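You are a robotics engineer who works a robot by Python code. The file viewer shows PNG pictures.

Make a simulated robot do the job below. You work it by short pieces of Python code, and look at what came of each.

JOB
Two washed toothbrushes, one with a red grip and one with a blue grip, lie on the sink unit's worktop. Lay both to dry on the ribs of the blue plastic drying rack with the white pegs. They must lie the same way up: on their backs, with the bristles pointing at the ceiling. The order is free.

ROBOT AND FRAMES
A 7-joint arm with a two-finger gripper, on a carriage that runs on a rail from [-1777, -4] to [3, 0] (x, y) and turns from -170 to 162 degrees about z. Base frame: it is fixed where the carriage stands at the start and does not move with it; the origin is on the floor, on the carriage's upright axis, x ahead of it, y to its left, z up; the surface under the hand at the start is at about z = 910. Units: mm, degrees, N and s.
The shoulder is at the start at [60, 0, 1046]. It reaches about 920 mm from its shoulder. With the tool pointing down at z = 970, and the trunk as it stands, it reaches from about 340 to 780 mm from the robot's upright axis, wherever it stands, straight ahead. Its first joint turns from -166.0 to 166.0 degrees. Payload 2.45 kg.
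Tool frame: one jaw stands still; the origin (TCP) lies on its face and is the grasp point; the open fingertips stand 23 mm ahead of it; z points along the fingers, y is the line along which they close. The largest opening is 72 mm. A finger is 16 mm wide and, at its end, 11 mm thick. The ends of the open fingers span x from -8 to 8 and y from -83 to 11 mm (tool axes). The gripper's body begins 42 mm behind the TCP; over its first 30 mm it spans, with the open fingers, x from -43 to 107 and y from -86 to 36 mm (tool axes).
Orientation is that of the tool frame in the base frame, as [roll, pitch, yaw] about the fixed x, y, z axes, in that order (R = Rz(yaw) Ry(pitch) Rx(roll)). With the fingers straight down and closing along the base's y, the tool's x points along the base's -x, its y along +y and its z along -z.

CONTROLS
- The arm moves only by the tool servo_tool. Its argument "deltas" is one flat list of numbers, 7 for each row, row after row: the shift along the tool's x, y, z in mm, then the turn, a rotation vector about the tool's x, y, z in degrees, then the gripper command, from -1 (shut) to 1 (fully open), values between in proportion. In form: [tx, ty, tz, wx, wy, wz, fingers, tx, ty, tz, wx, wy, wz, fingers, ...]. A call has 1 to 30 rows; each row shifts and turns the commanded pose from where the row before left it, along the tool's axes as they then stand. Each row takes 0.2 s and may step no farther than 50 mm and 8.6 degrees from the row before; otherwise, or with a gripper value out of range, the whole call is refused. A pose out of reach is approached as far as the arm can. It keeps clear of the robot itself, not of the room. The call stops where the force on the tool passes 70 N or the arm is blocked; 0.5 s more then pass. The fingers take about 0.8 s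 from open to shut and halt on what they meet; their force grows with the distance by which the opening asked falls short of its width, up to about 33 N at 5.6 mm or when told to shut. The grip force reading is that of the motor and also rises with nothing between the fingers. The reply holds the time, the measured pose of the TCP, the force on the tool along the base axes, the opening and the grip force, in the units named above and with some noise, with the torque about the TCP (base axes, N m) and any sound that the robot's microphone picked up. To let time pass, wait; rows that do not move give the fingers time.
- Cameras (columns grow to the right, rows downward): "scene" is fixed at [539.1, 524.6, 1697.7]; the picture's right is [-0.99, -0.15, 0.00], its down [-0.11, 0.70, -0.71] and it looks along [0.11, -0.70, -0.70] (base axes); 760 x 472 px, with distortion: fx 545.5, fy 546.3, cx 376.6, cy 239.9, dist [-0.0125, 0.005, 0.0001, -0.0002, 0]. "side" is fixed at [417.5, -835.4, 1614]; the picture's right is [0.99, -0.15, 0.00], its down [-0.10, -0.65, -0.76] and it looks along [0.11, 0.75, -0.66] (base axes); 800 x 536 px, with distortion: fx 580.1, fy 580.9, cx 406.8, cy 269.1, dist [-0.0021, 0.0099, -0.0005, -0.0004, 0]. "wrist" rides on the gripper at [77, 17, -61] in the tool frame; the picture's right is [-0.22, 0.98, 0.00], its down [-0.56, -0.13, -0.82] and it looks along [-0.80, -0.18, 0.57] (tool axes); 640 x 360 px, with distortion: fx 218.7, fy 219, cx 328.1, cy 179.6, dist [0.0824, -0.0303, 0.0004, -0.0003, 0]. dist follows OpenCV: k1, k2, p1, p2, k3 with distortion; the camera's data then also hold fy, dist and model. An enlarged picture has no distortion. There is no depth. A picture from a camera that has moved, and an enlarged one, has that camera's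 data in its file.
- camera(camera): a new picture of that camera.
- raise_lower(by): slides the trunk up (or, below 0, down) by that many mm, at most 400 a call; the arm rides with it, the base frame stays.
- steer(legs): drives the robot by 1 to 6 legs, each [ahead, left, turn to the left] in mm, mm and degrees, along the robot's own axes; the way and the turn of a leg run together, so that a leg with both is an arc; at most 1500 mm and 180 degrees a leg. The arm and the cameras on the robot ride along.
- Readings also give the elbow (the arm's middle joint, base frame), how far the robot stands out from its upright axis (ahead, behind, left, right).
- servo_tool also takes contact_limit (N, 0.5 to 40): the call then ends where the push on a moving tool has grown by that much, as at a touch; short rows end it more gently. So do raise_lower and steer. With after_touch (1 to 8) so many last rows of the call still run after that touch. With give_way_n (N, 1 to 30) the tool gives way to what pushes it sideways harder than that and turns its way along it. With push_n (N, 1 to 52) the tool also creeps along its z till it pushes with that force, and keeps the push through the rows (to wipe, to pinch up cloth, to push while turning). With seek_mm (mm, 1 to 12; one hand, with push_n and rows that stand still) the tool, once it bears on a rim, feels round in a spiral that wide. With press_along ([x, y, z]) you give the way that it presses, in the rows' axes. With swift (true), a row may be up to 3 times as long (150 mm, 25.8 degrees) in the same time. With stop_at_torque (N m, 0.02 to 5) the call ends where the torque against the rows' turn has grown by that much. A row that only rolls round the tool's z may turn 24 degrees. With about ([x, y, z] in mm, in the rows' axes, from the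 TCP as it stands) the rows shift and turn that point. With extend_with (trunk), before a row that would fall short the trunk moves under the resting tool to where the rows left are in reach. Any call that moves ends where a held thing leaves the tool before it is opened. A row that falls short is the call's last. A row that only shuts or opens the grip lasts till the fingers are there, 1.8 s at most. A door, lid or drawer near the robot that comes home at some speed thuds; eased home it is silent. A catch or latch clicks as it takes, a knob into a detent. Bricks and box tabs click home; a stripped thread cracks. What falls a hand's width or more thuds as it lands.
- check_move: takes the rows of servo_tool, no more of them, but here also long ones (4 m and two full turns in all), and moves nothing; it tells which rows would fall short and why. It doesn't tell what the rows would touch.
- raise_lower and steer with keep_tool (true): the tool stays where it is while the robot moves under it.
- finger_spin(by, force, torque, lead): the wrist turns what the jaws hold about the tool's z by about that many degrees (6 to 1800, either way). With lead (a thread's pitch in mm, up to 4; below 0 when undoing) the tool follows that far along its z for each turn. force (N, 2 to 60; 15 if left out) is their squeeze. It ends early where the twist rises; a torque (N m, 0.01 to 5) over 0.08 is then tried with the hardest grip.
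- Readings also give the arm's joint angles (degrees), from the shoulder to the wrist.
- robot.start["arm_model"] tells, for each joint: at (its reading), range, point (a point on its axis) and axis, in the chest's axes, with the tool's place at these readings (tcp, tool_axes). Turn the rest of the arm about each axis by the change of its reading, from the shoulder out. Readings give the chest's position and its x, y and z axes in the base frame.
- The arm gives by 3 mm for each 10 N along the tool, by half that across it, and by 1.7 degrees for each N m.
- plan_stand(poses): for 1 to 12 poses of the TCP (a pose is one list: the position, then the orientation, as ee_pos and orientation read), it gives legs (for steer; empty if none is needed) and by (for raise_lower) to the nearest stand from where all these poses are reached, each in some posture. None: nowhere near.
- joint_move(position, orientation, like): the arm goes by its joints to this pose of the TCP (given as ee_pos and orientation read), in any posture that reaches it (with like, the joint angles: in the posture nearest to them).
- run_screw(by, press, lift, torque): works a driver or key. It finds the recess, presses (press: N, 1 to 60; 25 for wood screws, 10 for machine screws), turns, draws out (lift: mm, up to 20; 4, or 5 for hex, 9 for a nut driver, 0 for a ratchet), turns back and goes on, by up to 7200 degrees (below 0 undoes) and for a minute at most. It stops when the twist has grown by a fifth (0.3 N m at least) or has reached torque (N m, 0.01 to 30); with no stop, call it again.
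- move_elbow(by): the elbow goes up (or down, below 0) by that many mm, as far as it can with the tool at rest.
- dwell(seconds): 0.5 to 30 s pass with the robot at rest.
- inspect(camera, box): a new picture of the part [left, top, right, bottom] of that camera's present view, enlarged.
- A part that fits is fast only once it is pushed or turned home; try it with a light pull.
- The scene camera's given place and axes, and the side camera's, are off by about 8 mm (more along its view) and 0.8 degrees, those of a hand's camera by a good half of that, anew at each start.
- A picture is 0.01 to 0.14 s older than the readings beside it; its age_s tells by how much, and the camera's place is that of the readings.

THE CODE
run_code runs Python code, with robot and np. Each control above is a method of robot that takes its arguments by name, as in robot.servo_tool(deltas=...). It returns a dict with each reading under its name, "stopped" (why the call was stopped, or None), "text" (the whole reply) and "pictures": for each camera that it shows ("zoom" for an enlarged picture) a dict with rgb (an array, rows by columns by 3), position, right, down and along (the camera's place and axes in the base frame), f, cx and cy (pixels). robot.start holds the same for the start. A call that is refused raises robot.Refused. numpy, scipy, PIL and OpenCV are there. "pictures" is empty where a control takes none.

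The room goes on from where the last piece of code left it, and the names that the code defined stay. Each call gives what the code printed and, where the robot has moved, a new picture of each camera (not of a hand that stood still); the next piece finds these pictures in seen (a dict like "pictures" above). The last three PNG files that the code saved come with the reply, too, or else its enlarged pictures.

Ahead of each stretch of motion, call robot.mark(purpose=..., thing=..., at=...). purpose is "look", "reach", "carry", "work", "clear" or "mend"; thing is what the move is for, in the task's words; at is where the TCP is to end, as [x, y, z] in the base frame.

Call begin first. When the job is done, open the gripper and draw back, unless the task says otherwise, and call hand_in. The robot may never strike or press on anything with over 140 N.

Request:
begin()

```text
The code runs in /workdir/runs/start0.
time: 0.0
ee_pos: [431.9, -197.8, 1158.6]
orientation: [180.0, 0.0, 179.9]
contact_force: [-0.5, 0.1, 0.6]
ft_torque: [0.03, -0.01, -0.02]
grip_width: 71.9
finger_force: 0.1
joint angles: [40.6, 10.5, 14.8, 104.1, -24.8, 77.7, -46.7]
elbow: [151.5, -64.0, 1439.0]
trunk travel left (down, up): [-529.0, 61.0]
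robot x, y, heading: [-1.3, -1.6, -0.1]
stands out: [496.0, 1988.0, 218.0, 283.0]
chest position: [-0.0, 0.6, 1045.2]
chest axes: [[1.0, 0.0, 0.0], [0.0, 1.0, 0.0], [0.0, 0.0, 1.0]]
at 0 s; pictures: scene, wrist, side
```

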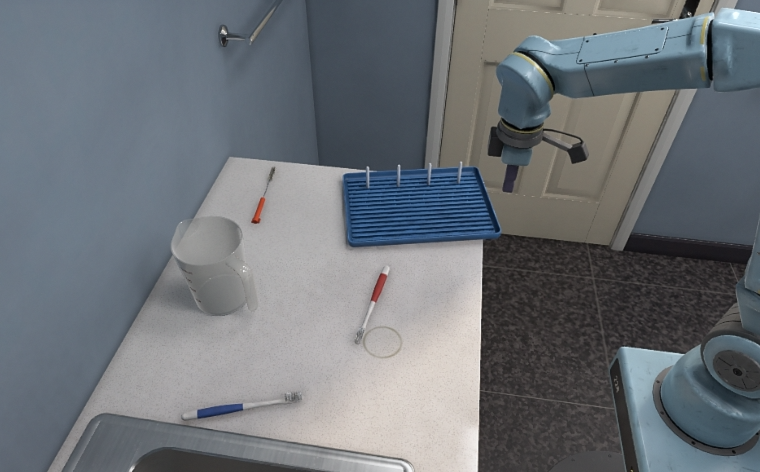

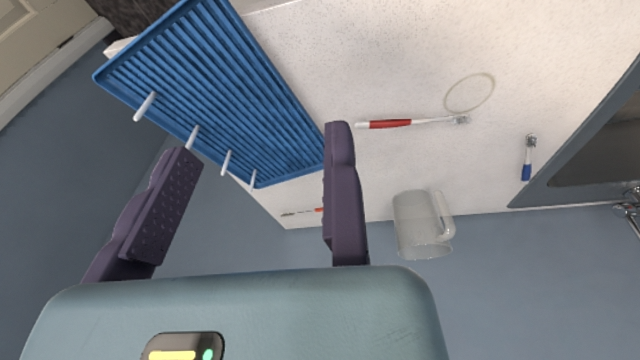

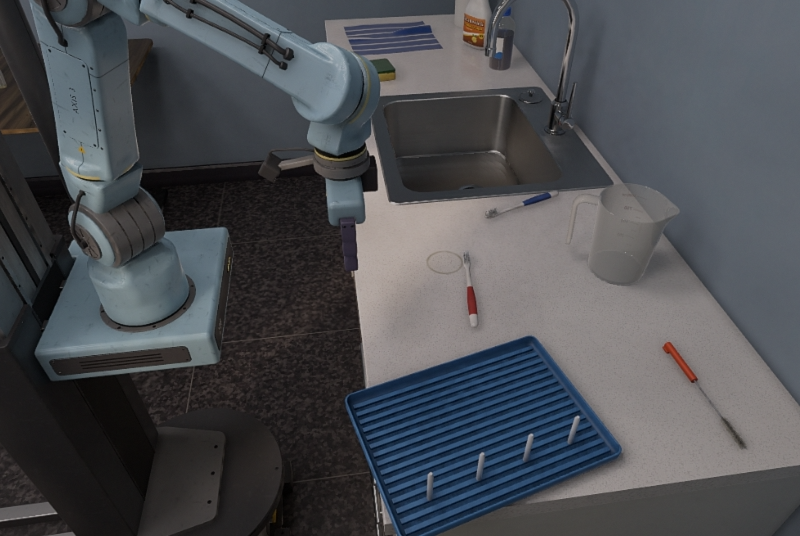

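```python
from PIL import Image
print(robot.start.keys())
print(robot.start['arm_model'])
Z={}
def zoom(name,cam,box):
    r=robot.inspect(camera=cam,box=box)
    p=r['pictures']['zoom']; Z[name]=p
    Image.fromarray(p['rgb']).save(name+'.png')
    print(name,p['rgb'].shape,{k:v for k,v in p.items() if k!='rgb'})
    return p
zoom('s_red','scene',[325,255,425,355])
zoom('s_blue','scene',[175,365,315,445])
zoom('d_red','side',[425,243,515,333])
for k,p in robot.start['pictures'].items(): print(k,{a:b for a,b in p.items() if a!='rgb'})
```

```text
dict_keys(['stopped', 'text', 'time', 'ee_pos', 'orientation', 'contact_force', 'ft_torque', 'grip_width', 'finger_force', 'joint angles', 'elbow', 'trunk travel left (down, up)', 'robot x, y, heading', 'stands out', 'chest position', 'chest axes', 'pictures', 'arm_model'])
{'at': [40.62, 10.46, 14.81, 104.13, -24.84, 77.66, -46.73], 'range': [[-164.0, 164.0], [-84.0, 118.0], [-147.0, 147.0], [2.0, 147.0], [-164.0, 164.0], [-164.0, 164.0], [-172.0, 172.0]], 'point': [[60.0, 0.0, -168.4], [60.0, 0.0, 0.0], [76.8, -14.4, 119.7], [149.9, -64.2, 392.4], [249.2, -112.3, 384.7], [431.6, -196.8, 294.3], [431.6, -196.8, 224.3]], 'axis': [[0.0, 0.0, -1.0], [0.651, 0.759, 0.0], [0.1378, -0.1182, 0.9834], [0.4386, 0.8975, 0.0464], [0.8276, -0.3832, -0.4102], [0.6311, 0.593, -0.5], [0.0003, -0.0001, -1.0]], 'slides': [False, False, False, False, False, False, False], 'tcp': [431.6, -196.8, 112.7], 'tool_axes': [[-1.0, 0.0007, -0.0003], [0.0007, 1.0, -0.0001], [0.0003, -0.0001, -1.0]]}
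s_red (473, 760, 3) {'position': array([ 539.1,  524.6, 1697.7]), 'right': array([-0.9882, -0.1532,  0.    ]), 'down': array([-0.1079,  0.6956, -0.7103]), 'along': array([ 0.1089, -0.7019, -0.7039]), 'f': 2580.1, 'cx': 387.4, 'cy': -71.5, 'age_s': 0.051}
s_blue (473, 760, 3) {'position': array([ 539.1,  524.6, 1697.7]), 'right': array([-0.9882, -0.1532,  0.    ]), 'down': array([-0.1079,  0.6956, -0.7103]), 'along': array([ 0.1089, -0.7019, -0.7039]), 'f': 2951.5, 'cx': 1093.6, 'cy': -657.8, 'age_s': 0.051}
d_red (538, 800, 3) {'position': array([ 417.5, -835.4, 1614. ]), 'right': array([ 0.9885, -0.1515,  0.    ]), 'down': array([-0.0993, -0.6482, -0.755 ]), 'along': array([ 0.1144,  0.7463, -0.6558]), 'f': 3469.0, 'cx': 21.9, 'cy': 155.8, 'age_s': 0.033}
scene {'position': array([ 539.1,  524.6, 1697.7]), 'right': array([-0.9882, -0.1532,  0.    ]), 'down': array([-0.1079,  0.6956, -0.7103]), 'along': array([ 0.1089, -0.7019, -0.7039]), 'f': 545.5, 'cx': 376.6, 'cy': 239.9, 'fy': 546.3, 'dist': array([-0.0125,  0.005 ,  0.0001, -0.0002,  0.    ]), 'model': 'radial', 'age_s': 0.051}
wrist {'position': array([ 354.9, -179.1, 1218. ]), 'right': array([0.2195, 0.9756, 0.002 ]), 'down': array([ 0.56  , -0.1277,  0.8186]), 'along': array([ 0.7989, -0.1786, -0.5744]), 'f': 218.7, 'cx': 328.1, 'cy': 179.6, 'fy': 219.0, 'dist': array([ 0.0824, -0.0303,  0.0004, -0.0003,  0.    ]), 'model': 'radial', 'age_s': 0.041}
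side {'position': array([ 417.5, -835.4, 1614. ]), 'right': array([ 0.9885, -0.1515,  0.    ]), 'down': array([-0.0993, -0.6482, -0.755 ]), 'along': array([ 0.1144,  0.7463, -0.6558]), 'f': 580.1, 'cx': 406.8, 'cy': 269.1, 'fy': 580.9, 'dist': array([-0.0021,  0.0099, -0.0005, -0.0004,  0.    ]), 'model': 'radial', 'age_s': 0.033}
at 0 s; pictures: s_red.png, s_blue.png, d_red.png
```

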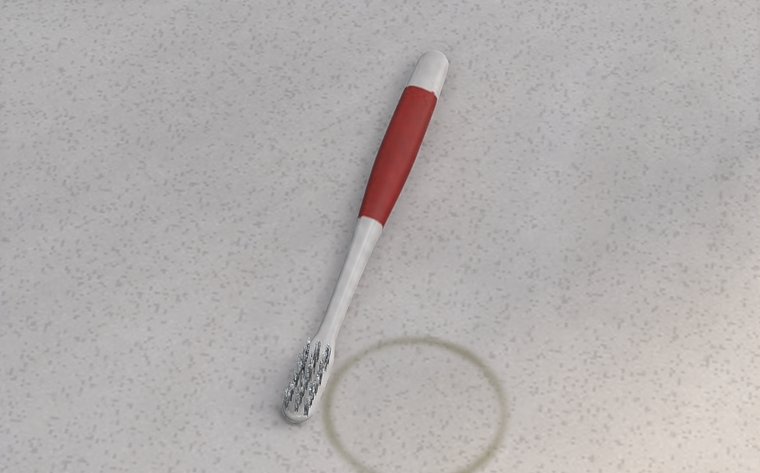

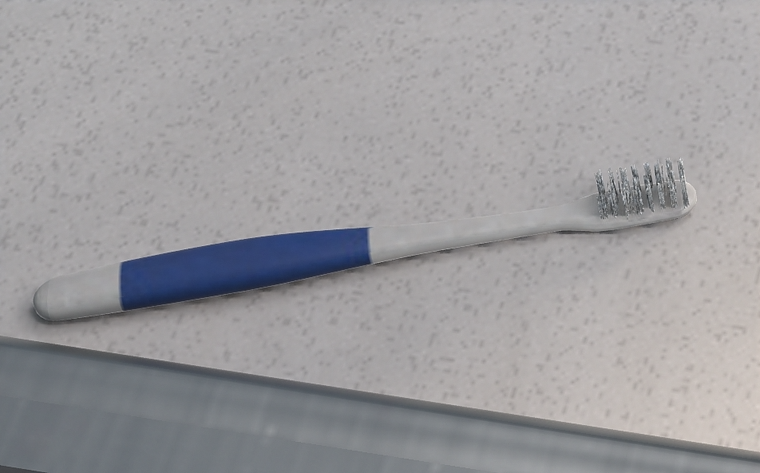

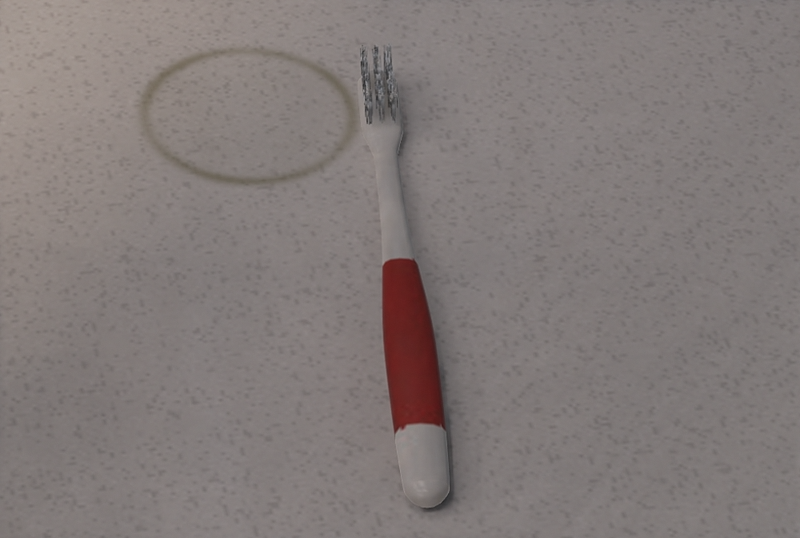

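```python
zoom('d_blue','side',[475,175,565,235])
zoom('d_rack','side',[335,325,635,536])
zoom('s_rack','scene',[330,150,510,260])
```

```text
d_blue (538, 800, 3) {'position': array([ 417.5, -835.4, 1614. ]), 'right': array([ 0.9885, -0.1515,  0.    ]), 'down': array([-0.0993, -0.6482, -0.755 ]), 'along': array([ 0.1144,  0.7463, -0.6558]), 'f': 5157.4, 'cx': -606.8, 'cy': 838.0, 'age_s': 0.033}
d_rack (538, 800, 3) {'position': array([ 417.5, -835.4, 1614. ]), 'right': array([ 0.9885, -0.1515,  0.    ]), 'down': array([-0.0993, -0.6482, -0.755 ]), 'along': array([ 0.1144,  0.7463, -0.6558]), 'f': 1478.4, 'cx': 200.5, 'cy': -142.3, 'age_s': 0.033}
s_rack (473, 760, 3) {'position': array([ 539.1,  524.6, 1697.7]), 'right': array([-0.9882, -0.1532,  0.    ]), 'down': array([-0.1079,  0.6956, -0.7103]), 'along': array([ 0.1089, -0.7019, -0.7039]), 'f': 2299.8, 'cx': 196.6, 'cy': 383.4, 'age_s': 0.051}
at 0 s; pictures: d_blue.png, d_rack.png, s_rack.png
```

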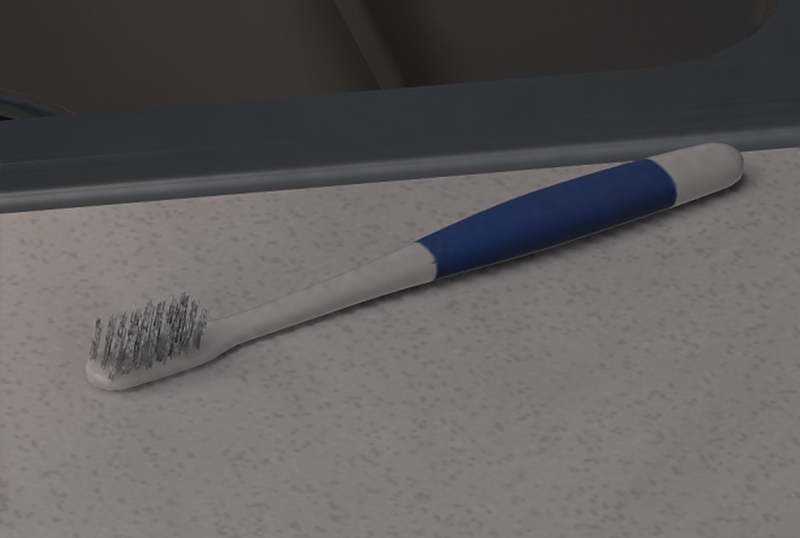

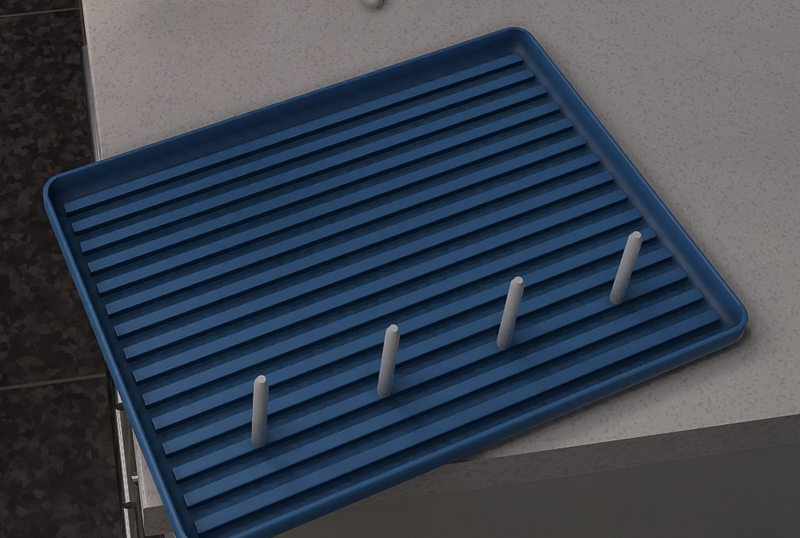

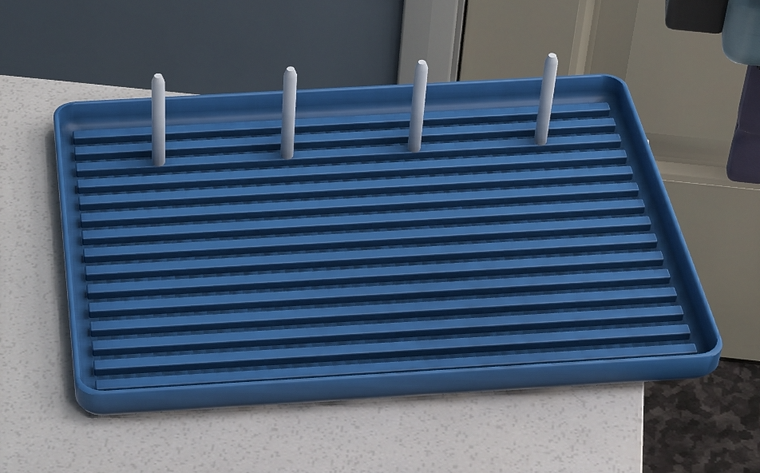

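```python
import cv2
np.set_printoptions(precision=1,suppress=True)
def ray(p,uv):
    u,v=uv
    if 'dist' in p:
        K=np.array([[p['f'],0,p['cx']],[0,p.get('fy',p['f']),p['cy']],[0,0,1]])
        x,y=cv2.undistortPoints(np.array([[[u,v]]],float),K,np.array(p['dist']))[0,0]
    else: x,y=(u-p['cx'])/p['f'],(v-p['cy'])/p['f']
    d=x*np.array(p['right'])+y*np.array(p['down'])+np.array(p['along'])
    return np.array(p['position'],float),d/np.linalg.norm(d)
def onz(p,uv,z):
    o,d=ray(p,uv); return o+d*(z-o[2])/d[2]
def tri(*obs):
    A=np.zeros((3,3));b=np.zeros(3);R=[]
    for p,uv in obs:
        o,d=ray(p,uv);M=np.eye(3)-np.outer(d,d);A+=M;b+=M@o;R.append((o,M))
    X=np.linalg.solve(A,b)
    return X,np.array([np.linalg.norm(M@(X-o)) for o,M in R])
def proj(p,X):
    d=np.array(X,float)-p['position']
    x,y,z=d@p['right'],d@p['down'],d@p['along']
    x/=z;y/=z
    if 'dist' in p:
        k1,k2,p1,p2,k3=p['dist'];r=x*x+y*y;s=1+k1*r+k2*r*r+k3*r**3
        x,y=x*s+2*p1*x*y+p2*(r+2*x*x),y*s+p1*(r+2*y*y)+2*p2*x*y
    return np.array([p['f']*x+p['cx'],p.get('fy',p['f'])*y+p['cy']])
F={
'red_tail':(('s_red',(436,53)),('d_red',(427,503))),
'red_g0':(('s_red',(421,89)),('d_red',(420,425))),
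'red_g1':(('s_red',(372,218)),('d_red',(400,260))),
'ring':(('s_red',(415,408)),('d_red',(249,115))),
'blue_tail':(('s_blue',(35,300)),('d_blue',(743,163))),
'blue_g0':(('s_blue',(120,277)),('d_blue',(665,173))),
'blue_g1':(('s_blue',(370,240)),('d_blue',(430,252))),
'blue_tip':(('s_blue',(697,196)),('d_blue',(87,372))),
'peg1':(('s_rack',(158,75)),('d_rack',(637,235))),
'peg2':(('s_rack',(291,68)),('d_rack',(518,280))),
'peg3':(('s_rack',(422,62)),('d_rack',(393,327))),
'peg4':(('s_rack',(552,55)),('d_rack',(261,379))),
'c1':(('s_rack',(60,107)),('d_rack',(744,325))),
'c2':(('s_rack',(83,391)),('d_rack',(521,29))),
'c3':(('s_rack',(716,353)),('d_rack',(48,183))),
'ribA':(('s_rack',(96,383)),('d_rack',(521,55))),
'ribB':(('s_rack',(695,346)),('d_rack',(66,208))),
'ribC':(('s_rack',(74,134)),('d_rack',(716,316))),
'ribD':(('s_rack',(608,105)),('d_rack',(196,526))),
}
for k,obs in F.items():
    X,e=tri(*[(Z[a],uv) for a,uv in obs]); print(k,X,e,[onz(Z[a],uv,915) for a,uv in obs])
zoom('w_red','wrist',[345,65,505,155])
zoom('w_rack','wrist',[80,0,350,200])
zoom('w_blue','wrist',[480,120,580,200])
```

```text
red_tail [ 630.1 -194.1  907.3] [0.1 0.1] [array([ 629.3, -187.1,  915. ]), array([ 627.7, -201. ,  915. ])]
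red_g0 [ 633.3 -169.   912.4] [0.4 0.4] [array([ 632.6, -166.6,  915. ]), array([ 632.9, -171.4,  915. ])]
red_g1 [ 643.2 -100.4  911.8] [1.1 1.1] [array([641.7, -97.6, 915. ]), array([ 643.3, -103.6,  915. ])]
ring [614.2 -20.1 905. ] [0.9 0.9] [array([612.4, -13.1, 915. ]), array([612.3, -31.5, 915. ])]
blue_tail [904.3 167.5 907.3] [2.6 2.6] [array([897.9, 171.8, 915. ]), array([902.1, 157.9, 915. ])]
blue_g0 [880.7 159.3 912.2] [2.5 2.5] [array([876.7, 161.4, 915. ]), array([881.8, 156.6, 915. ])]
blue_g1 [814.2 136.7 911.3] [2.8 2.8] [array([810. , 139.4, 915. ]), array([815.3, 132.7, 915. ])]
blue_tip [723.7 107.1 907.7] [1.8 1.8] [array([720.3, 111.4, 915. ]), array([722.5,  97.8, 915. ])]
peg1 [ 707.4 -426.8  967.3] [0.4 0.4] [array([ 719.1, -494.7,  915. ]), array([ 731.3, -393.7,  915. ])]
peg2 [ 639.1 -443.1  967.3] [0.2 0.2] [array([ 646.4, -512.5,  915. ]), array([ 656.8, -411.4,  915. ])]
peg3 [ 571.1 -459.1  967. ] [0.7 0.7] [array([ 574.2, -529.3,  915. ]), array([ 582.7, -428.9,  915. ])]
peg4 [ 503.2 -476.2  966.5] [1.5 1.5] [array([ 502.2, -547.1,  915. ]), array([ 508.4, -447.6,  915. ])]
c1 [ 766.6 -456.3  916. ] [0.7 0.7] [array([ 767.6, -457.9,  915. ]), array([ 766.4, -455.8,  915. ])]
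c2 [ 713.3 -238.7  919. ] [0.7 0.7] [array([ 713.5, -242.3,  915. ]), array([ 715.8, -235.1,  915. ])]
c3 [ 411.  -311.8  918.7] [1.5 1.5] [array([ 411.9, -315.8,  915. ]), array([ 409.5, -308.7,  915. ])]
ribA [ 709.9 -252.9  911. ] [0.7 0.7] [array([ 708.3, -248.7,  915. ]), array([ 708.9, -256.1,  915. ])]
ribB [ 419.8 -324.3  910.3] [1.5 1.5] [array([ 422.1, -319.2,  915. ]), array([ 418.3, -327.5,  915. ])]
ribC [ 757.4 -444.5  907.8] [0. 0.] [array([ 755.5, -435.8,  915. ]), array([ 753.9, -448.5,  915. ])]
ribD [ 466.8 -514.4  908.3] [2.3 2.3] [array([ 469.7, -505.9,  915. ]), array([ 464.1, -517.3,  915. ])]
w_red (358, 640, 3) {'position': array([ 354.9, -179.1, 1218. ]), 'right': array([0.2, 1. , 0. ]), 'down': array([ 0.6, -0.1,  0.8]), 'along': array([ 0.8, -0.2, -0.6]), 'f': 884.5, 'cx': -58.2, 'cy': 454.3, 'age_s': 0.041}
w_rack (358, 640, 3) {'position': array([ 354.9, -179.1, 1218. ]), 'right': array([0.2, 1. , 0. ]), 'down': array([ 0.6, -0.1,  0.8]), 'along': array([ 0.8, -0.2, -0.6]), 'f': 406.2, 'cx': 518.8, 'cy': 320.6, 'age_s': 0.041}
w_blue (358, 640, 3) {'position': array([ 354.9, -179.1, 1218. ]), 'right': array([0.2, 1. , 0. ]), 'down': array([ 0.6, -0.1,  0.8]), 'along': array([ 0.8, -0.2, -0.6]), 'f': 1013.0, 'cx': -573.9, 'cy': 266.9, 'age_s': 0.041}
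at 0 s; pictures: w_red.png, w_rack.png, w_blue.png
```

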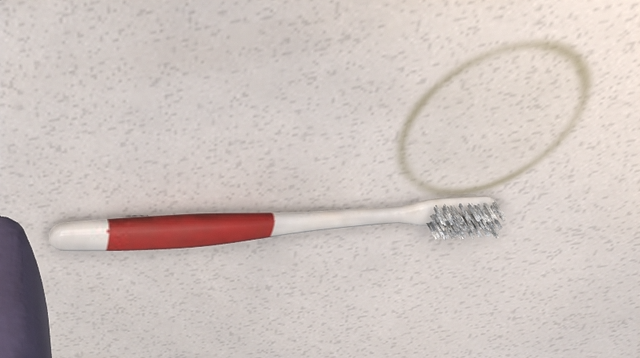

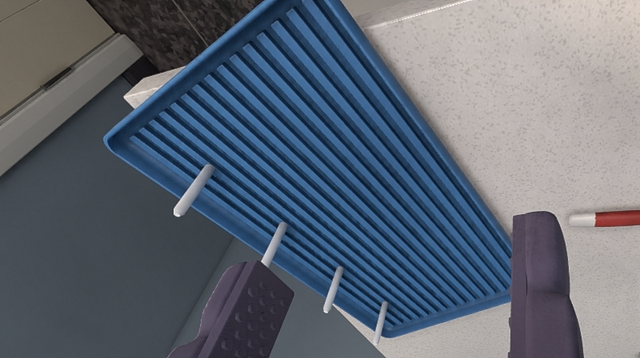

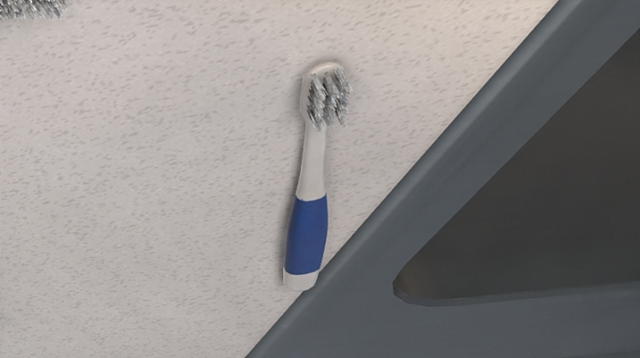

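```python
from scipy.spatial.transform import Rotation as Rot, Slerp
from scipy.interpolate import CubicSpline
last=robot.start
def RR(yaw,lean=0):
    # lean>0: fingers point toward tool -x side
    return Rot.from_euler('xyz',[180,0,yaw],degrees=True)*Rot.from_euler('y',-lean,degrees=True)
def cur(): return np.array(last['ee_pos'],float),Rot.from_euler('xyz',last['orientation'],degrees=True)
def g(w): return float(np.clip(w/36-1,-1,1))
def torows(p0,R0,poses):
    rows=[]
    for p,R,f in poses:
        rows+=list(R0.inv().apply(p-p0))+list((R0.inv()*R).as_rotvec(degrees=True))+[f]
        p0,R0=p,R
    return [float(x) for x in rows]
def bez(P,t):
    P=[np.array(p,float) for p in P]
    while len(P)>1: P=[a*(1-t)+b*t for a,b in zip(P,P[1:])]
    return P[0]
def path(ctrl,R1,f,start=None,step=40,turn=7.5,rot=(0,1),nmin=2):
    p0,R0=start or cur()
    T=np.linspace(0,1,400);C=np.array([bez([p0]+list(ctrl),t) for t in T])
    S=np.r_[0,np.cumsum(np.linalg.norm(np.diff(C,axis=0),axis=1))]
    sl=Slerp([0,1],Rot.concatenate([R0,R1]))
    for n in range(nmin,31):
        v=np.minimum(1,np.minimum(np.arange(1,n+1),np.arange(n,0,-1))/3.);u=np.cumsum(v)/v.sum()
        poses=[(np.array([np.interp(x*S[-1],S,C[:,i]) for i in range(3)]),sl(np.clip((x-rot[0])/(rot[1]-rot[0]),0,1)),f) for x in u]
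        rows=torows(p0,R0,poses);A=np.array(rows).reshape(-1,7)
        if np.linalg.norm(A[:,:3],axis=1).max()<=step and np.linalg.norm(A[:,3:6],axis=1).max()<=turn: return rows
    raise Exception('too long')
def go(rows,**k):
    global last
    last=robot.servo_tool(deltas=rows,**k);print(last['text']);return last
def chk(poses):
    p0,R0=cur();r=robot.check_move(deltas=torows(p0,R0,[(np.array(p,float),R,0) for p,R in poses]));print(r['text'])
print(RR(198.5,20).as_matrix().round(2).tolist())
for lean in (15,20,25,30):
    print('lean',lean)
    chk([((650,-126,990),RR(81.8)),((650,-126,928),RR(81.8)),((650,-126,1010),RR(81.8)),((625,-380,1010),RR(135)),((625,-380,935),RR(135)),((625,-380,1030),RR(135)),
     ((815,147,1000),RR(198.5,lean)),((826,150,927),RR(198.5,lean)),((800,140,1020),RR(198.5,lean)),((550,-395,1010),RR(135,lean)),((550,-395,935),RR(135,lean))])
sp=robot.start['pictures']
print('jug base',tri((sp['scene'],(222,297)),(sp['side'],(614,266))),'top',tri((sp['scene'],(207,240)),(sp['side'],(636,204))),'handle',tri((sp['scene'],(247,272)),(sp['side'],(578,199))))
```

```text
[[-0.89, -0.32, 0.32], [-0.3, 0.95, 0.11], [-0.34, 0.0, -0.94]]
lean 15
every row is in reach
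lean 20
every row is in reach
lean 25
every row is in reach
lean 30
every row is in reach
jug base (array([927.5, -75.5, 901.3]), array([1.5, 1.5])) top (array([ 927.4,  -82.4, 1046.1]), array([2.5, 2.5])) handle (array([ 843.9,  -34.4, 1032.5]), array([3.5, 3.5]))
at 0 s; pictures: scene, wrist, side
```

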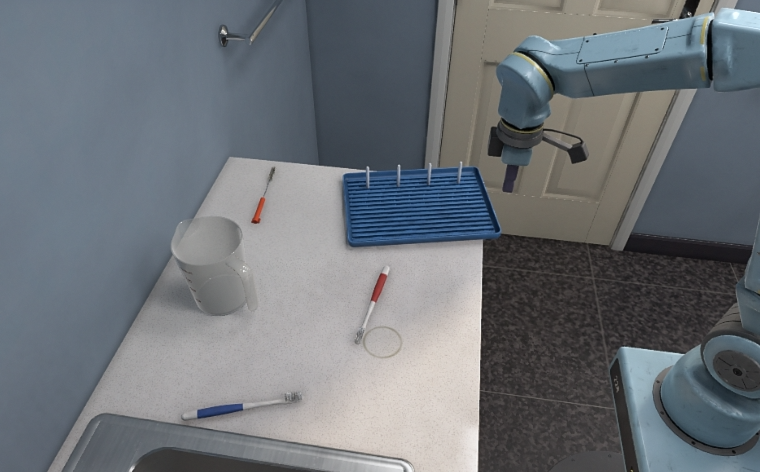

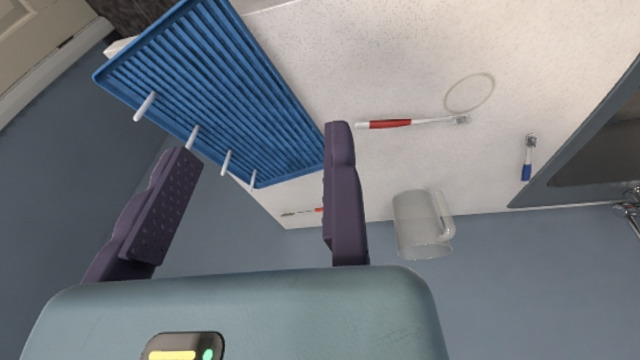

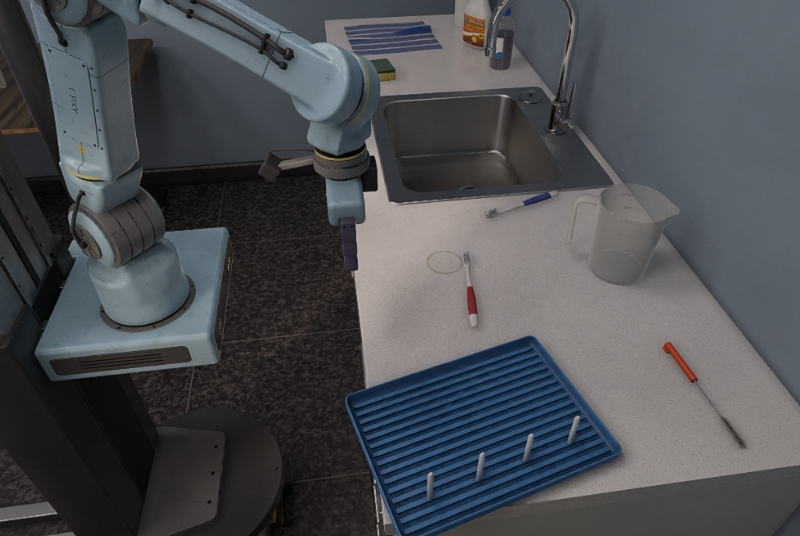

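```python
robot.mark(purpose='reach',thing='toothbrush with the red grip',at=[650,-126,928])
go(path([(640,-130,1110),(651,-126.5,985)],RR(81.8),g(36),rot=(0,0.95),turn=8.3))
zoom('w1','wrist',[170,0,470,170])
zoom('s1','scene',[310,200,450,330])
zoom('d1','side',[410,220,540,340])
```

```text
time: 3.4
ee_pos: [650.4, -125.2, 985.3]
orientation: [-179.7, 0.0, 81.7]
contact_force: [-0.6, 0.2, -0.7]
ft_torque: [0.04, 0.02, -0.01]
grip_width: 36.2
finger_force: 0.0
joint angles: [10.7, 44.4, -2.3, 78.2, -16.6, 67.7, 66.4]
elbow: [367.1, -58.9, 1308.7]
joints allow a turn about the tool's z of: [200.0, -260.0]
trunk travel left (down, up): [-529.0, 61.0]
robot x, y, heading: [-1.3, -1.6, -0.1]
stands out: [714.0, 1988.0, 219.0, 219.0]
chest position: [0.1, 0.6, 1045.4]
chest axes: [[1.0, 0.0, -0.0001], [0.0, 1.0, 0.0001], [0.0001, -0.0001, 1.0]]
w1 (358, 640, 3) {'position': array([ 678.5,  -50.7, 1046. ]), 'right': array([ 0.9, -0.4, -0. ]), 'down': array([-0.2, -0.5,  0.8]), 'along': array([-0.3, -0.8, -0.6]), 'f': 479.8, 'cx': 336.1, 'cy': 378.7, 'age_s': 0.051}
s1 (473, 760, 3) {'position': array([ 539.1,  524.6, 1697.7]), 'right': array([-1. , -0.2,  0. ]), 'down': array([-0.1,  0.7, -0.7]), 'along': array([ 0.1, -0.7, -0.7]), 'f': 1984.1, 'cx': 367.6, 'cy': 145.0, 'age_s': 0.028}
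d1 (538, 800, 3) {'position': array([ 417.5, -835.4, 1614. ]), 'right': array([ 1. , -0.2,  0. ]), 'down': array([-0.1, -0.6, -0.8]), 'along': array([ 0.1,  0.7, -0.7]), 'f': 2601.1, 'cx': 93.9, 'cy': 219.7, 'age_s': 0.043}
at 3 s; pictures: scene, wrist, side, w1.png, s1.png, d1.png
```

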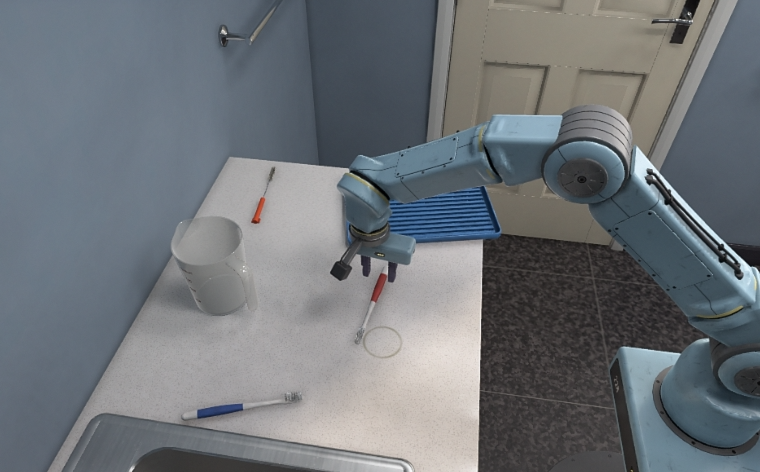

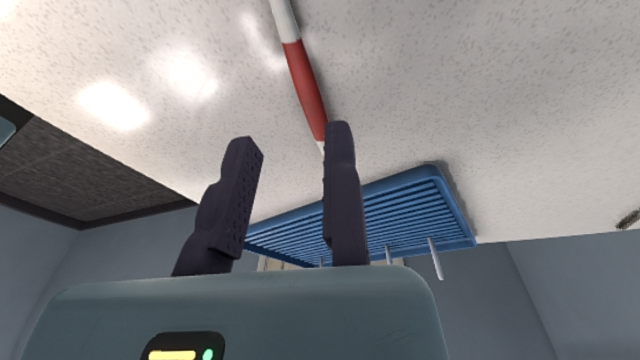

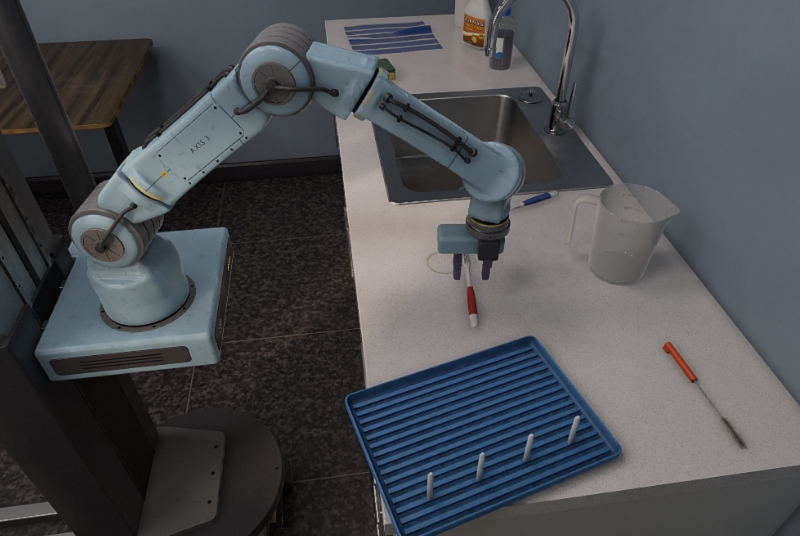

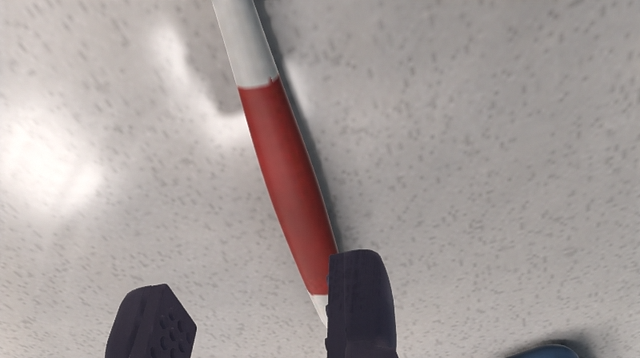

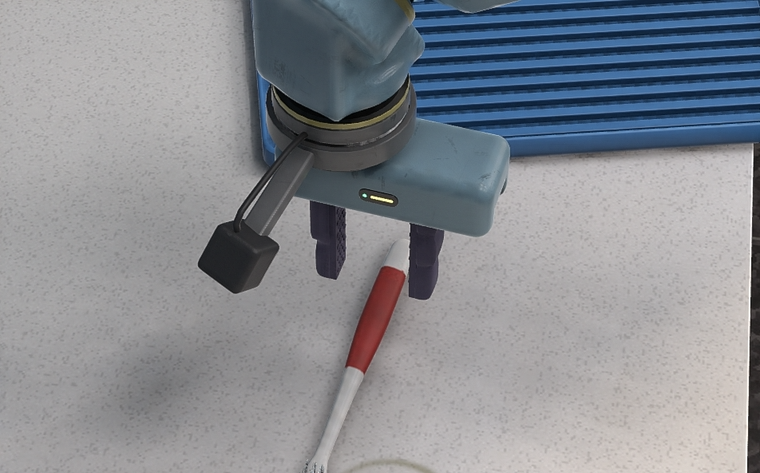

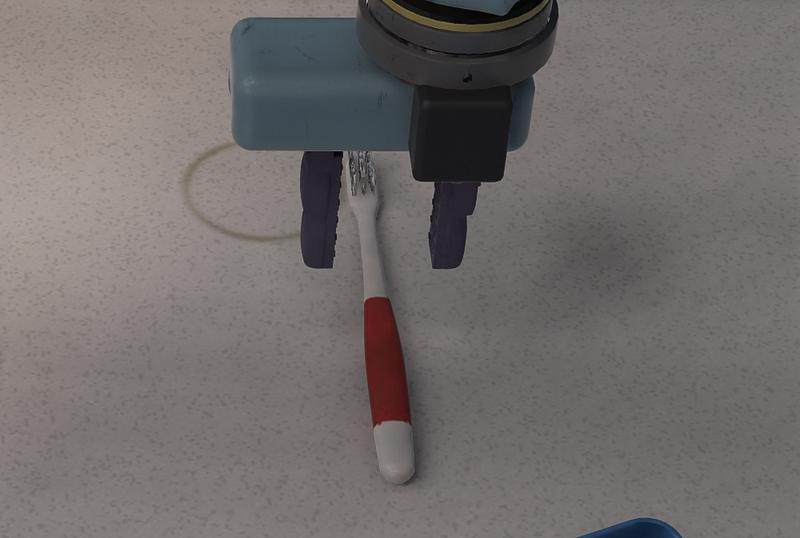

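```python
p,R=cur();P1=(p,R)
def T(v): return p+R.apply(v)
for n in ('w1','s1','d1'):
    print(n)
    for v in ([8,0,23],[-8,0,23],[8,11,23],[-8,11,23],[8,-36.2,23],[-8,-36.2,23],[8,-47.2,23],[-8,-47.2,23]): print('  ',v,proj(Z[n],T(v)))
for k,obs in {'g1':[('w1',(258,87)),('w_red',(274,226)),('s_red',(372,218)),('d_red',(400,260))],'g0':[('w1',(328,295)),('w_red',(108,237)),('s_red',(421,89)),('d_red',(420,425))]}.items():
    print(k,tri(*[(Z[a],b) for a,b in obs]),tri(*[(Z[a],b) for a,b in obs[:2]]))
for z in (905,910,915):
    print(z,[R.inv().apply(onz(Z['w1'],uv,z)-p) for uv in [(237,88),(278,76),(264,182),(315,182),(211,1),(253,1),(309,294)]])
def overlay(n,pts,box,s=4,name=None):
    im=Image.fromarray(Z[n]['rgb']).crop(box);im=np.array(im.resize((im.width*s,im.height*s),Image.BICUBIC))
    im=(255*(im/255.)**0.7).astype(np.uint8)
    for X in pts:
        u=(proj(Z[n],X)+0.5-np.array(box[:2]))*s;cv2.circle(im,(int(u[0]),int(u[1])),3,(0,255,0),-1)
    Image.fromarray(im).save((name or 'o_'+n)+'.png')
pts=[T([x,y,z]) for x in(-8,8) for y in (0,11,-36.2,-47.2) for z in (23,)]
overlay('w1',pts,(90,220,420,358),3);overlay('s1',pts,(290,190,470,320),5);overlay('d1',pts,(280,170,500,310),4)
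```

```text
w1
   [8, 0, 23] [330.2 255.2]
   [-8, 0, 23] [344.8 304.3]
   [8, 11, 23] [379.2 246.6]
   [-8, 11, 23] [388.7 297.5]
   [8, -36.2, 23] [180.8 281.5]
   [-8, -36.2, 23] [209.8 325.5]
   [8, -47.2, 23] [138.7 288.9]
   [-8, -47.2, 23] [171.5 331.5]
s1
   [8, 0, 23] [341.9 274. ]
   [-8, 0, 23] [351.7 251.1]
   [8, 11, 23] [320.8 269.2]
   [-8, 11, 23] [330.7 246.3]
   [8, -36.2, 23] [412.3 290.1]
   [-8, -36.2, 23] [421.3 266.7]
   [8, -47.2, 23] [433.9 295. ]
   [-8, -47.2, 23] [442.7 271.6]
d1
   [8, 0, 23] [415.6 228.4]
   [-8, 0, 23] [419.9 256.4]
   [8, 11, 23] [444.5 228.4]
   [-8, 11, 23] [449.1 256.4]
   [8, -36.2, 23] [320.6 228.5]
   [-8, -36.2, 23] [323.7 256.5]
   [8, -47.2, 23] [291.7 228.5]
   [-8, -47.2, 23] [294.4 256.5]
g1 (array([641.3, -97.4, 913.5]), array([2.8, 3.9, 1.2, 4.5])) (array([638.8, -95.5, 916.5]), array([1.5, 1.5]))
g0 (array([ 631.4, -168.1,  914.9]), array([4. , 3.4, 1.7, 3.1])) (array([ 628.7, -166.8,  918.4]), array([2.4, 2.4]))
905 [array([ 22.9, -23.2,  80.4]), array([ 23.3, -11.2,  80.4]), array([ -5.7, -25.5,  80.4]), array([-9.3, -9.4, 80.4]), array([ 42.7, -21.8,  80.4]), array([ 40.5, -11.9,  80.4]), array([-57.7, -24.6,  80.4])]
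910 [array([ 24.8, -21.8,  75.4]), array([ 25.3, -10.2,  75.4]), array([ -2.8, -24. ,  75.4]), array([-6.2, -8.5, 75.3]), array([ 43.9, -20.4,  75.4]), array([ 41.8, -10.9,  75.4]), array([-52.9, -23.1,  75.4])]
915 [array([ 26.8, -20.4,  70.4]), array([27.2, -9.2, 70.3]), array([  0.2, -22.5,  70.4]), array([-3.1, -7.6, 70.3]), array([ 45.2, -19.1,  70.4]), array([43.1, -9.9, 70.4]), array([-48.1, -21.6,  70.4])]
at 3 s; pictures: o_w1.png, o_s1.png, o_d1.png
```

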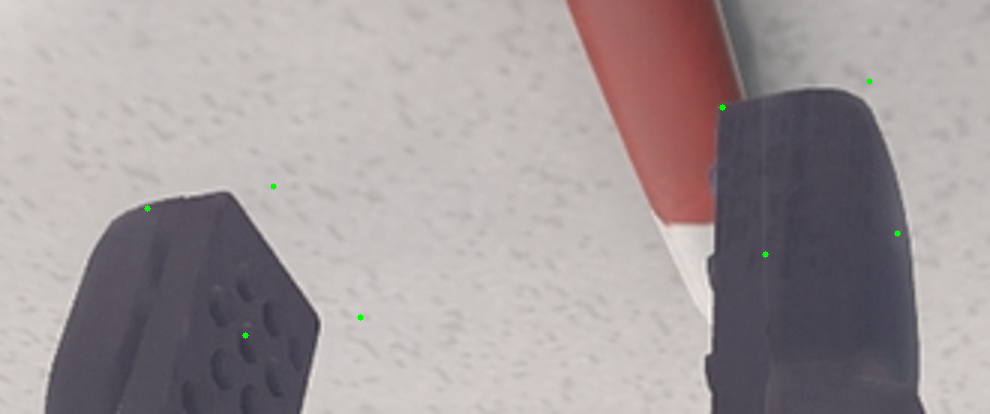

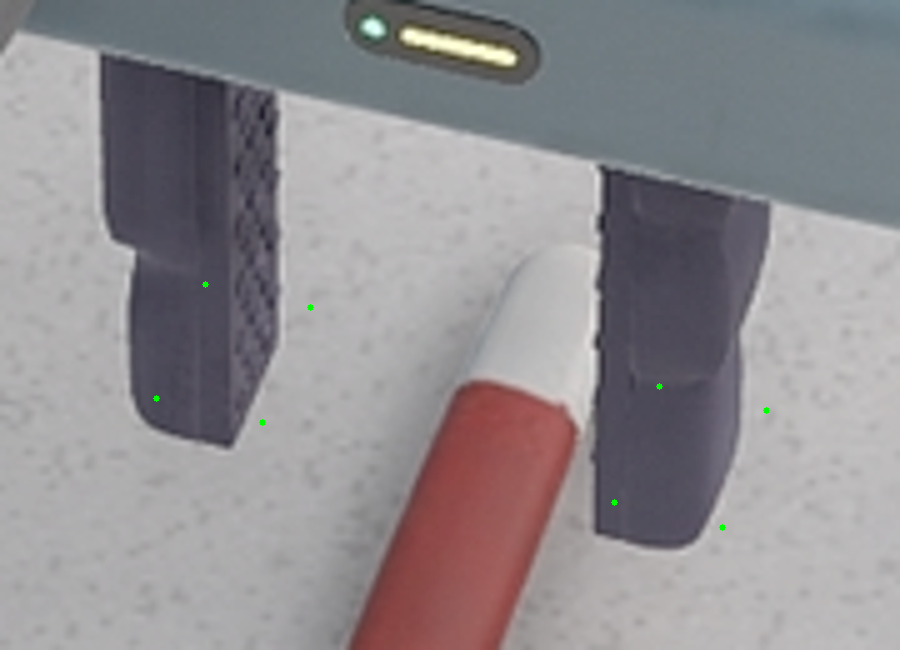

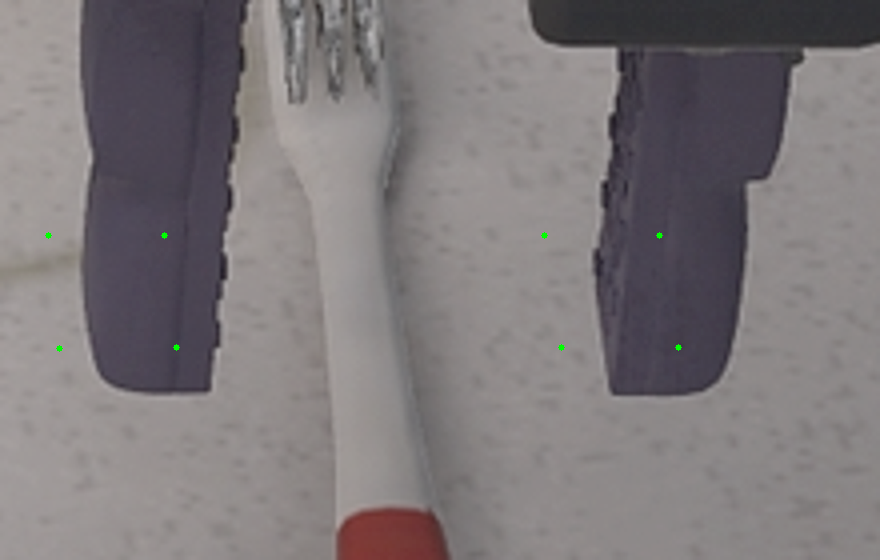

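```python
from scipy.optimize import least_squares
def camof(n): return {'s':0,'d':1,'w':2}[n[0]]
def corr(p,c):
    M=np.array([p['right'],p['down'],p['along']]).T
    M2=M@Rot.from_rotvec(c[3:],degrees=True).as_matrix()
    q=dict(p);q['position']=np.array(p['position'])+M@c[:3];q['right'],q['down'],q['along']=M2.T;return q
KN=[('w1',T([8,.7,23]),(329.2,254.2)),('w1',T([8,-36.9,23]),(165.8,283.2)),('w1',T([-8,-36.9,23]),(196.5,326.8)),
('s1',T([8,.7,23]),(335.9,279.1)),('s1',T([-8,.7,23]),(345.3,257.5)),('s1',T([8,-36.9,23]),(408.5,296.1)),
('d1',T([-8,.7,23]),(432.2,268)),('d1',T([-8,-36.9,23]),(332.2,267.5))]
G={k:list(v) for k,v in F.items()}
G['red_g1']+=[('w1',(259,87)),('w_red',(274,228))]
G['red_g0']+=[('w1',(329,295)),('w_red',(108,239))]
G['red_tail']+=[('w_red',(49,236))]
G['ring']+=[('w_red',(495,118))]
G['blue_g1']+=[('w_blue',(313,199))];G['blue_g0']+=[('w_blue',(303,275))]
G['peg1']+=[('w_rack',(376,342))];G['peg2']+=[('w_rack',(327,311))];G['peg4']+=[('w_rack',(177,214))]
def BA():
    global CC,PT
    keys=list(G);X0=np.array([tri(*[(Z[a],b) for a,b in G[k]])[0] for k in keys])
    def res(x):
        C=x[:18].reshape(3,6);X=x[18:].reshape(-1,3);r=[]
        cache={}
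        def e(n,P,uv,s):
            if n not in cache: cache[n]=corr(Z[n],C[camof(n)])
            q=cache[n];o,d=ray(q,uv);return np.cross(d,P-o)/s
        for n,P,uv in KN: r+=list(e(n,P,uv,0.3 if n[0]=='w' else 0.7))
        for k,P in zip(keys,X):
            for n,uv in G[k]: r+=list(e(n,P,uv,1.0))
        r+=list((C/np.array([[6,6,10,.6,.6,.6]]*2+[[3,3,5,.4,.4,.4]])).ravel())
        return np.array(r)
    s=least_squares(res,np.r_[np.zeros(18),X0.ravel()],loss='soft_l1',f_scale=2)
    CC=s.x[:18].reshape(3,6);PT=dict(zip(keys,s.x[18:].reshape(-1,3)))
    print(CC.round(2).tolist(),s.cost)
    for k in keys: print(k,PT[k],tri(*[(Zc(a),b) for a,b in G[k]])[1])
def Zc(n): return corr(Z[n],CC[camof(n)])
BA()
for z in (910,915,920):
    print(z,[R.inv().apply(onz(Zc('w1'),uv,z)-p) for uv in [(237,88),(278,76),(264,182),(315,182),(211,1),(253,1),(309,294)]])
```

```text
[[-1.43, -2.28, -5.48, 0.06, 0.23, -0.0], [0.36, -1.55, 5.79, 0.11, -0.22, -0.42], [1.77, -2.36, 6.39, -0.46, -0.47, -0.25]] 10.869829070601853
red_tail [ 626.8 -193.2  913.7] [0.4 0.5 0.3]
red_g0 [ 630.  -168.5  918.8] [0.6 0.4 0.9 0.3]
red_g1 [639.8 -99.3 917.6] [0.5 0.2 0.4 0.3]
ring [610.3 -18.7 909.9] [1.  0.5 1.4]
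blue_tail [898.6 169.4 914.2] [0. 0.]
blue_g0 [875.4 160.9 919.2] [0.4 0.3 0.7]
blue_g1 [809.5 138.2 917.5] [0.6 0.4 0.3]
blue_tip [719.6 108.3 913.2] [0.2 0.2]
peg1 [ 703.6 -423.9  974.3] [0.6 0.7 0.9]
peg2 [ 636.  -440.5  975. ] [0.5 0.3 0.6]
peg3 [ 568.4 -457.1  974.6] [0.2 0.2]
peg4 [ 501.1 -474.9  974.7] [0.8 0.3 0.9]
c1 [ 762.3 -452.7  924.7] [0.6 0.6]
c2 [ 709.5 -236.8  926. ] [0.1 0.1]
c3 [ 409.  -311.3  924.7] [0. 0.]
ribA [ 706.1 -251.   918.1] [0.2 0.2]
ribB [ 417.9 -323.7  916.4] [0. 0.]
ribC [ 753.2 -441.1  916.5] [0. 0.]
ribD [ 465.1 -512.2  916.2] [0.2 0.2]
910 [array([ 21.9, -21. ,  75.4]), array([22.3, -9.8, 75.4]), array([ -4.8, -23.3,  75.4]), array([-8.1, -8.3, 75.3]), array([ 40.4, -19.6,  75.4]), array([ 38.3, -10.4,  75.4]), array([-53.4, -22.7,  75.4])]
915 [array([ 23.9, -19.5,  70.4]), array([24.3, -8.8, 70.3]), array([ -1.8, -21.8,  70.4]), array([-4.9, -7.3, 70.3]), array([ 41.6, -18.2,  70.4]), array([39.7, -9.3, 70.3]), array([-48.6, -21.2,  70.4])]
920 [array([ 25.9, -18. ,  65.4]), array([26.3, -7.7, 65.3]), array([  1.2, -20.2,  65.4]), array([-1.8, -6.3, 65.3]), array([ 42.9, -16.7,  65.4]), array([41. , -8.2, 65.3]), array([-43.7, -19.6,  65.4])]
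at 3 s; pictures: none, as the robot has not moved
```

```python
c=T([-2,-14.4,70]);Rg=RR(81.4)
tg=c+Rg.apply([0,8.9,0]);tg[2]=934.5;print(c,tg)
robot.mark(purpose='reach',thing='toothbrush with the red grip',at=tg.tolist())
go(path([tg+[0,0,25],tg],Rg,g(36),step=10),contact_limit=5)
zoom('w2','wrist',[170,0,470,230])
zoom('s2','scene',[325,235,435,325])
zoom('d2','side',[425,253,515,333])
```

```text
[ 635.5 -125.   915.4] [ 644.3 -126.4  934.5]
time: 6.0
ee_pos: [644.7, -126.1, 934.4]
orientation: [179.7, -0.2, 81.6]
contact_force: [-0.6, 0.2, 0.4]
ft_torque: [-0.02, -0.03, -0.02]
grip_width: 36.2
finger_force: 0.1
joint angles: [11.0, 47.3, -2.2, 82.5, -13.3, 58.4, 68.7]
elbow: [379.8, -61.0, 1294.4]
joints allow a turn about the tool's z of: [200.0, -270.0]
trunk travel left (down, up): [-529.0, 61.0]
robot x, y, heading: [-1.3, -1.6, -0.1]
stands out: [705.0, 1988.0, 219.0, 219.0]
chest position: [-0.0, 0.6, 1045.4]
chest axes: [[1.0, 0.0, 0.0], [0.0, 1.0, 0.0], [0.0, 0.0, 1.0]]
w2 (358, 640, 3) {'position': array([671.8, -51.7, 994.4]), 'right': array([ 0.9, -0.4,  0. ]), 'down': array([-0.2, -0.5,  0.8]), 'along': array([-0.3, -0.8, -0.6]), 'f': 351.9, 'cx': 331.8, 'cy': 277.7, 'age_s': 0.046}
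s2 (473, 760, 3) {'position': array([ 539.1,  524.6, 1697.7]), 'right': array([-1. , -0.2,  0. ]), 'down': array([-0.1,  0.7, -0.7]), 'along': array([ 0.1, -0.7, -0.7]), 'f': 2868.0, 'cx': 362.1, 'cy': 25.6, 'age_s': 0.055}
d2 (538, 800, 3) {'position': array([ 417.5, -835.4, 1614. ]), 'right': array([ 1. , -0.2,  0. ]), 'down': array([-0.1, -0.6, -0.8]), 'along': array([ 0.1,  0.7, -0.7]), 'f': 3901.7, 'cx': -25.3, 'cy': 108.2, 'age_s': 0.037}
at 6 s; pictures: scene, wrist, side, w2.png, s2.png, d2.png
```

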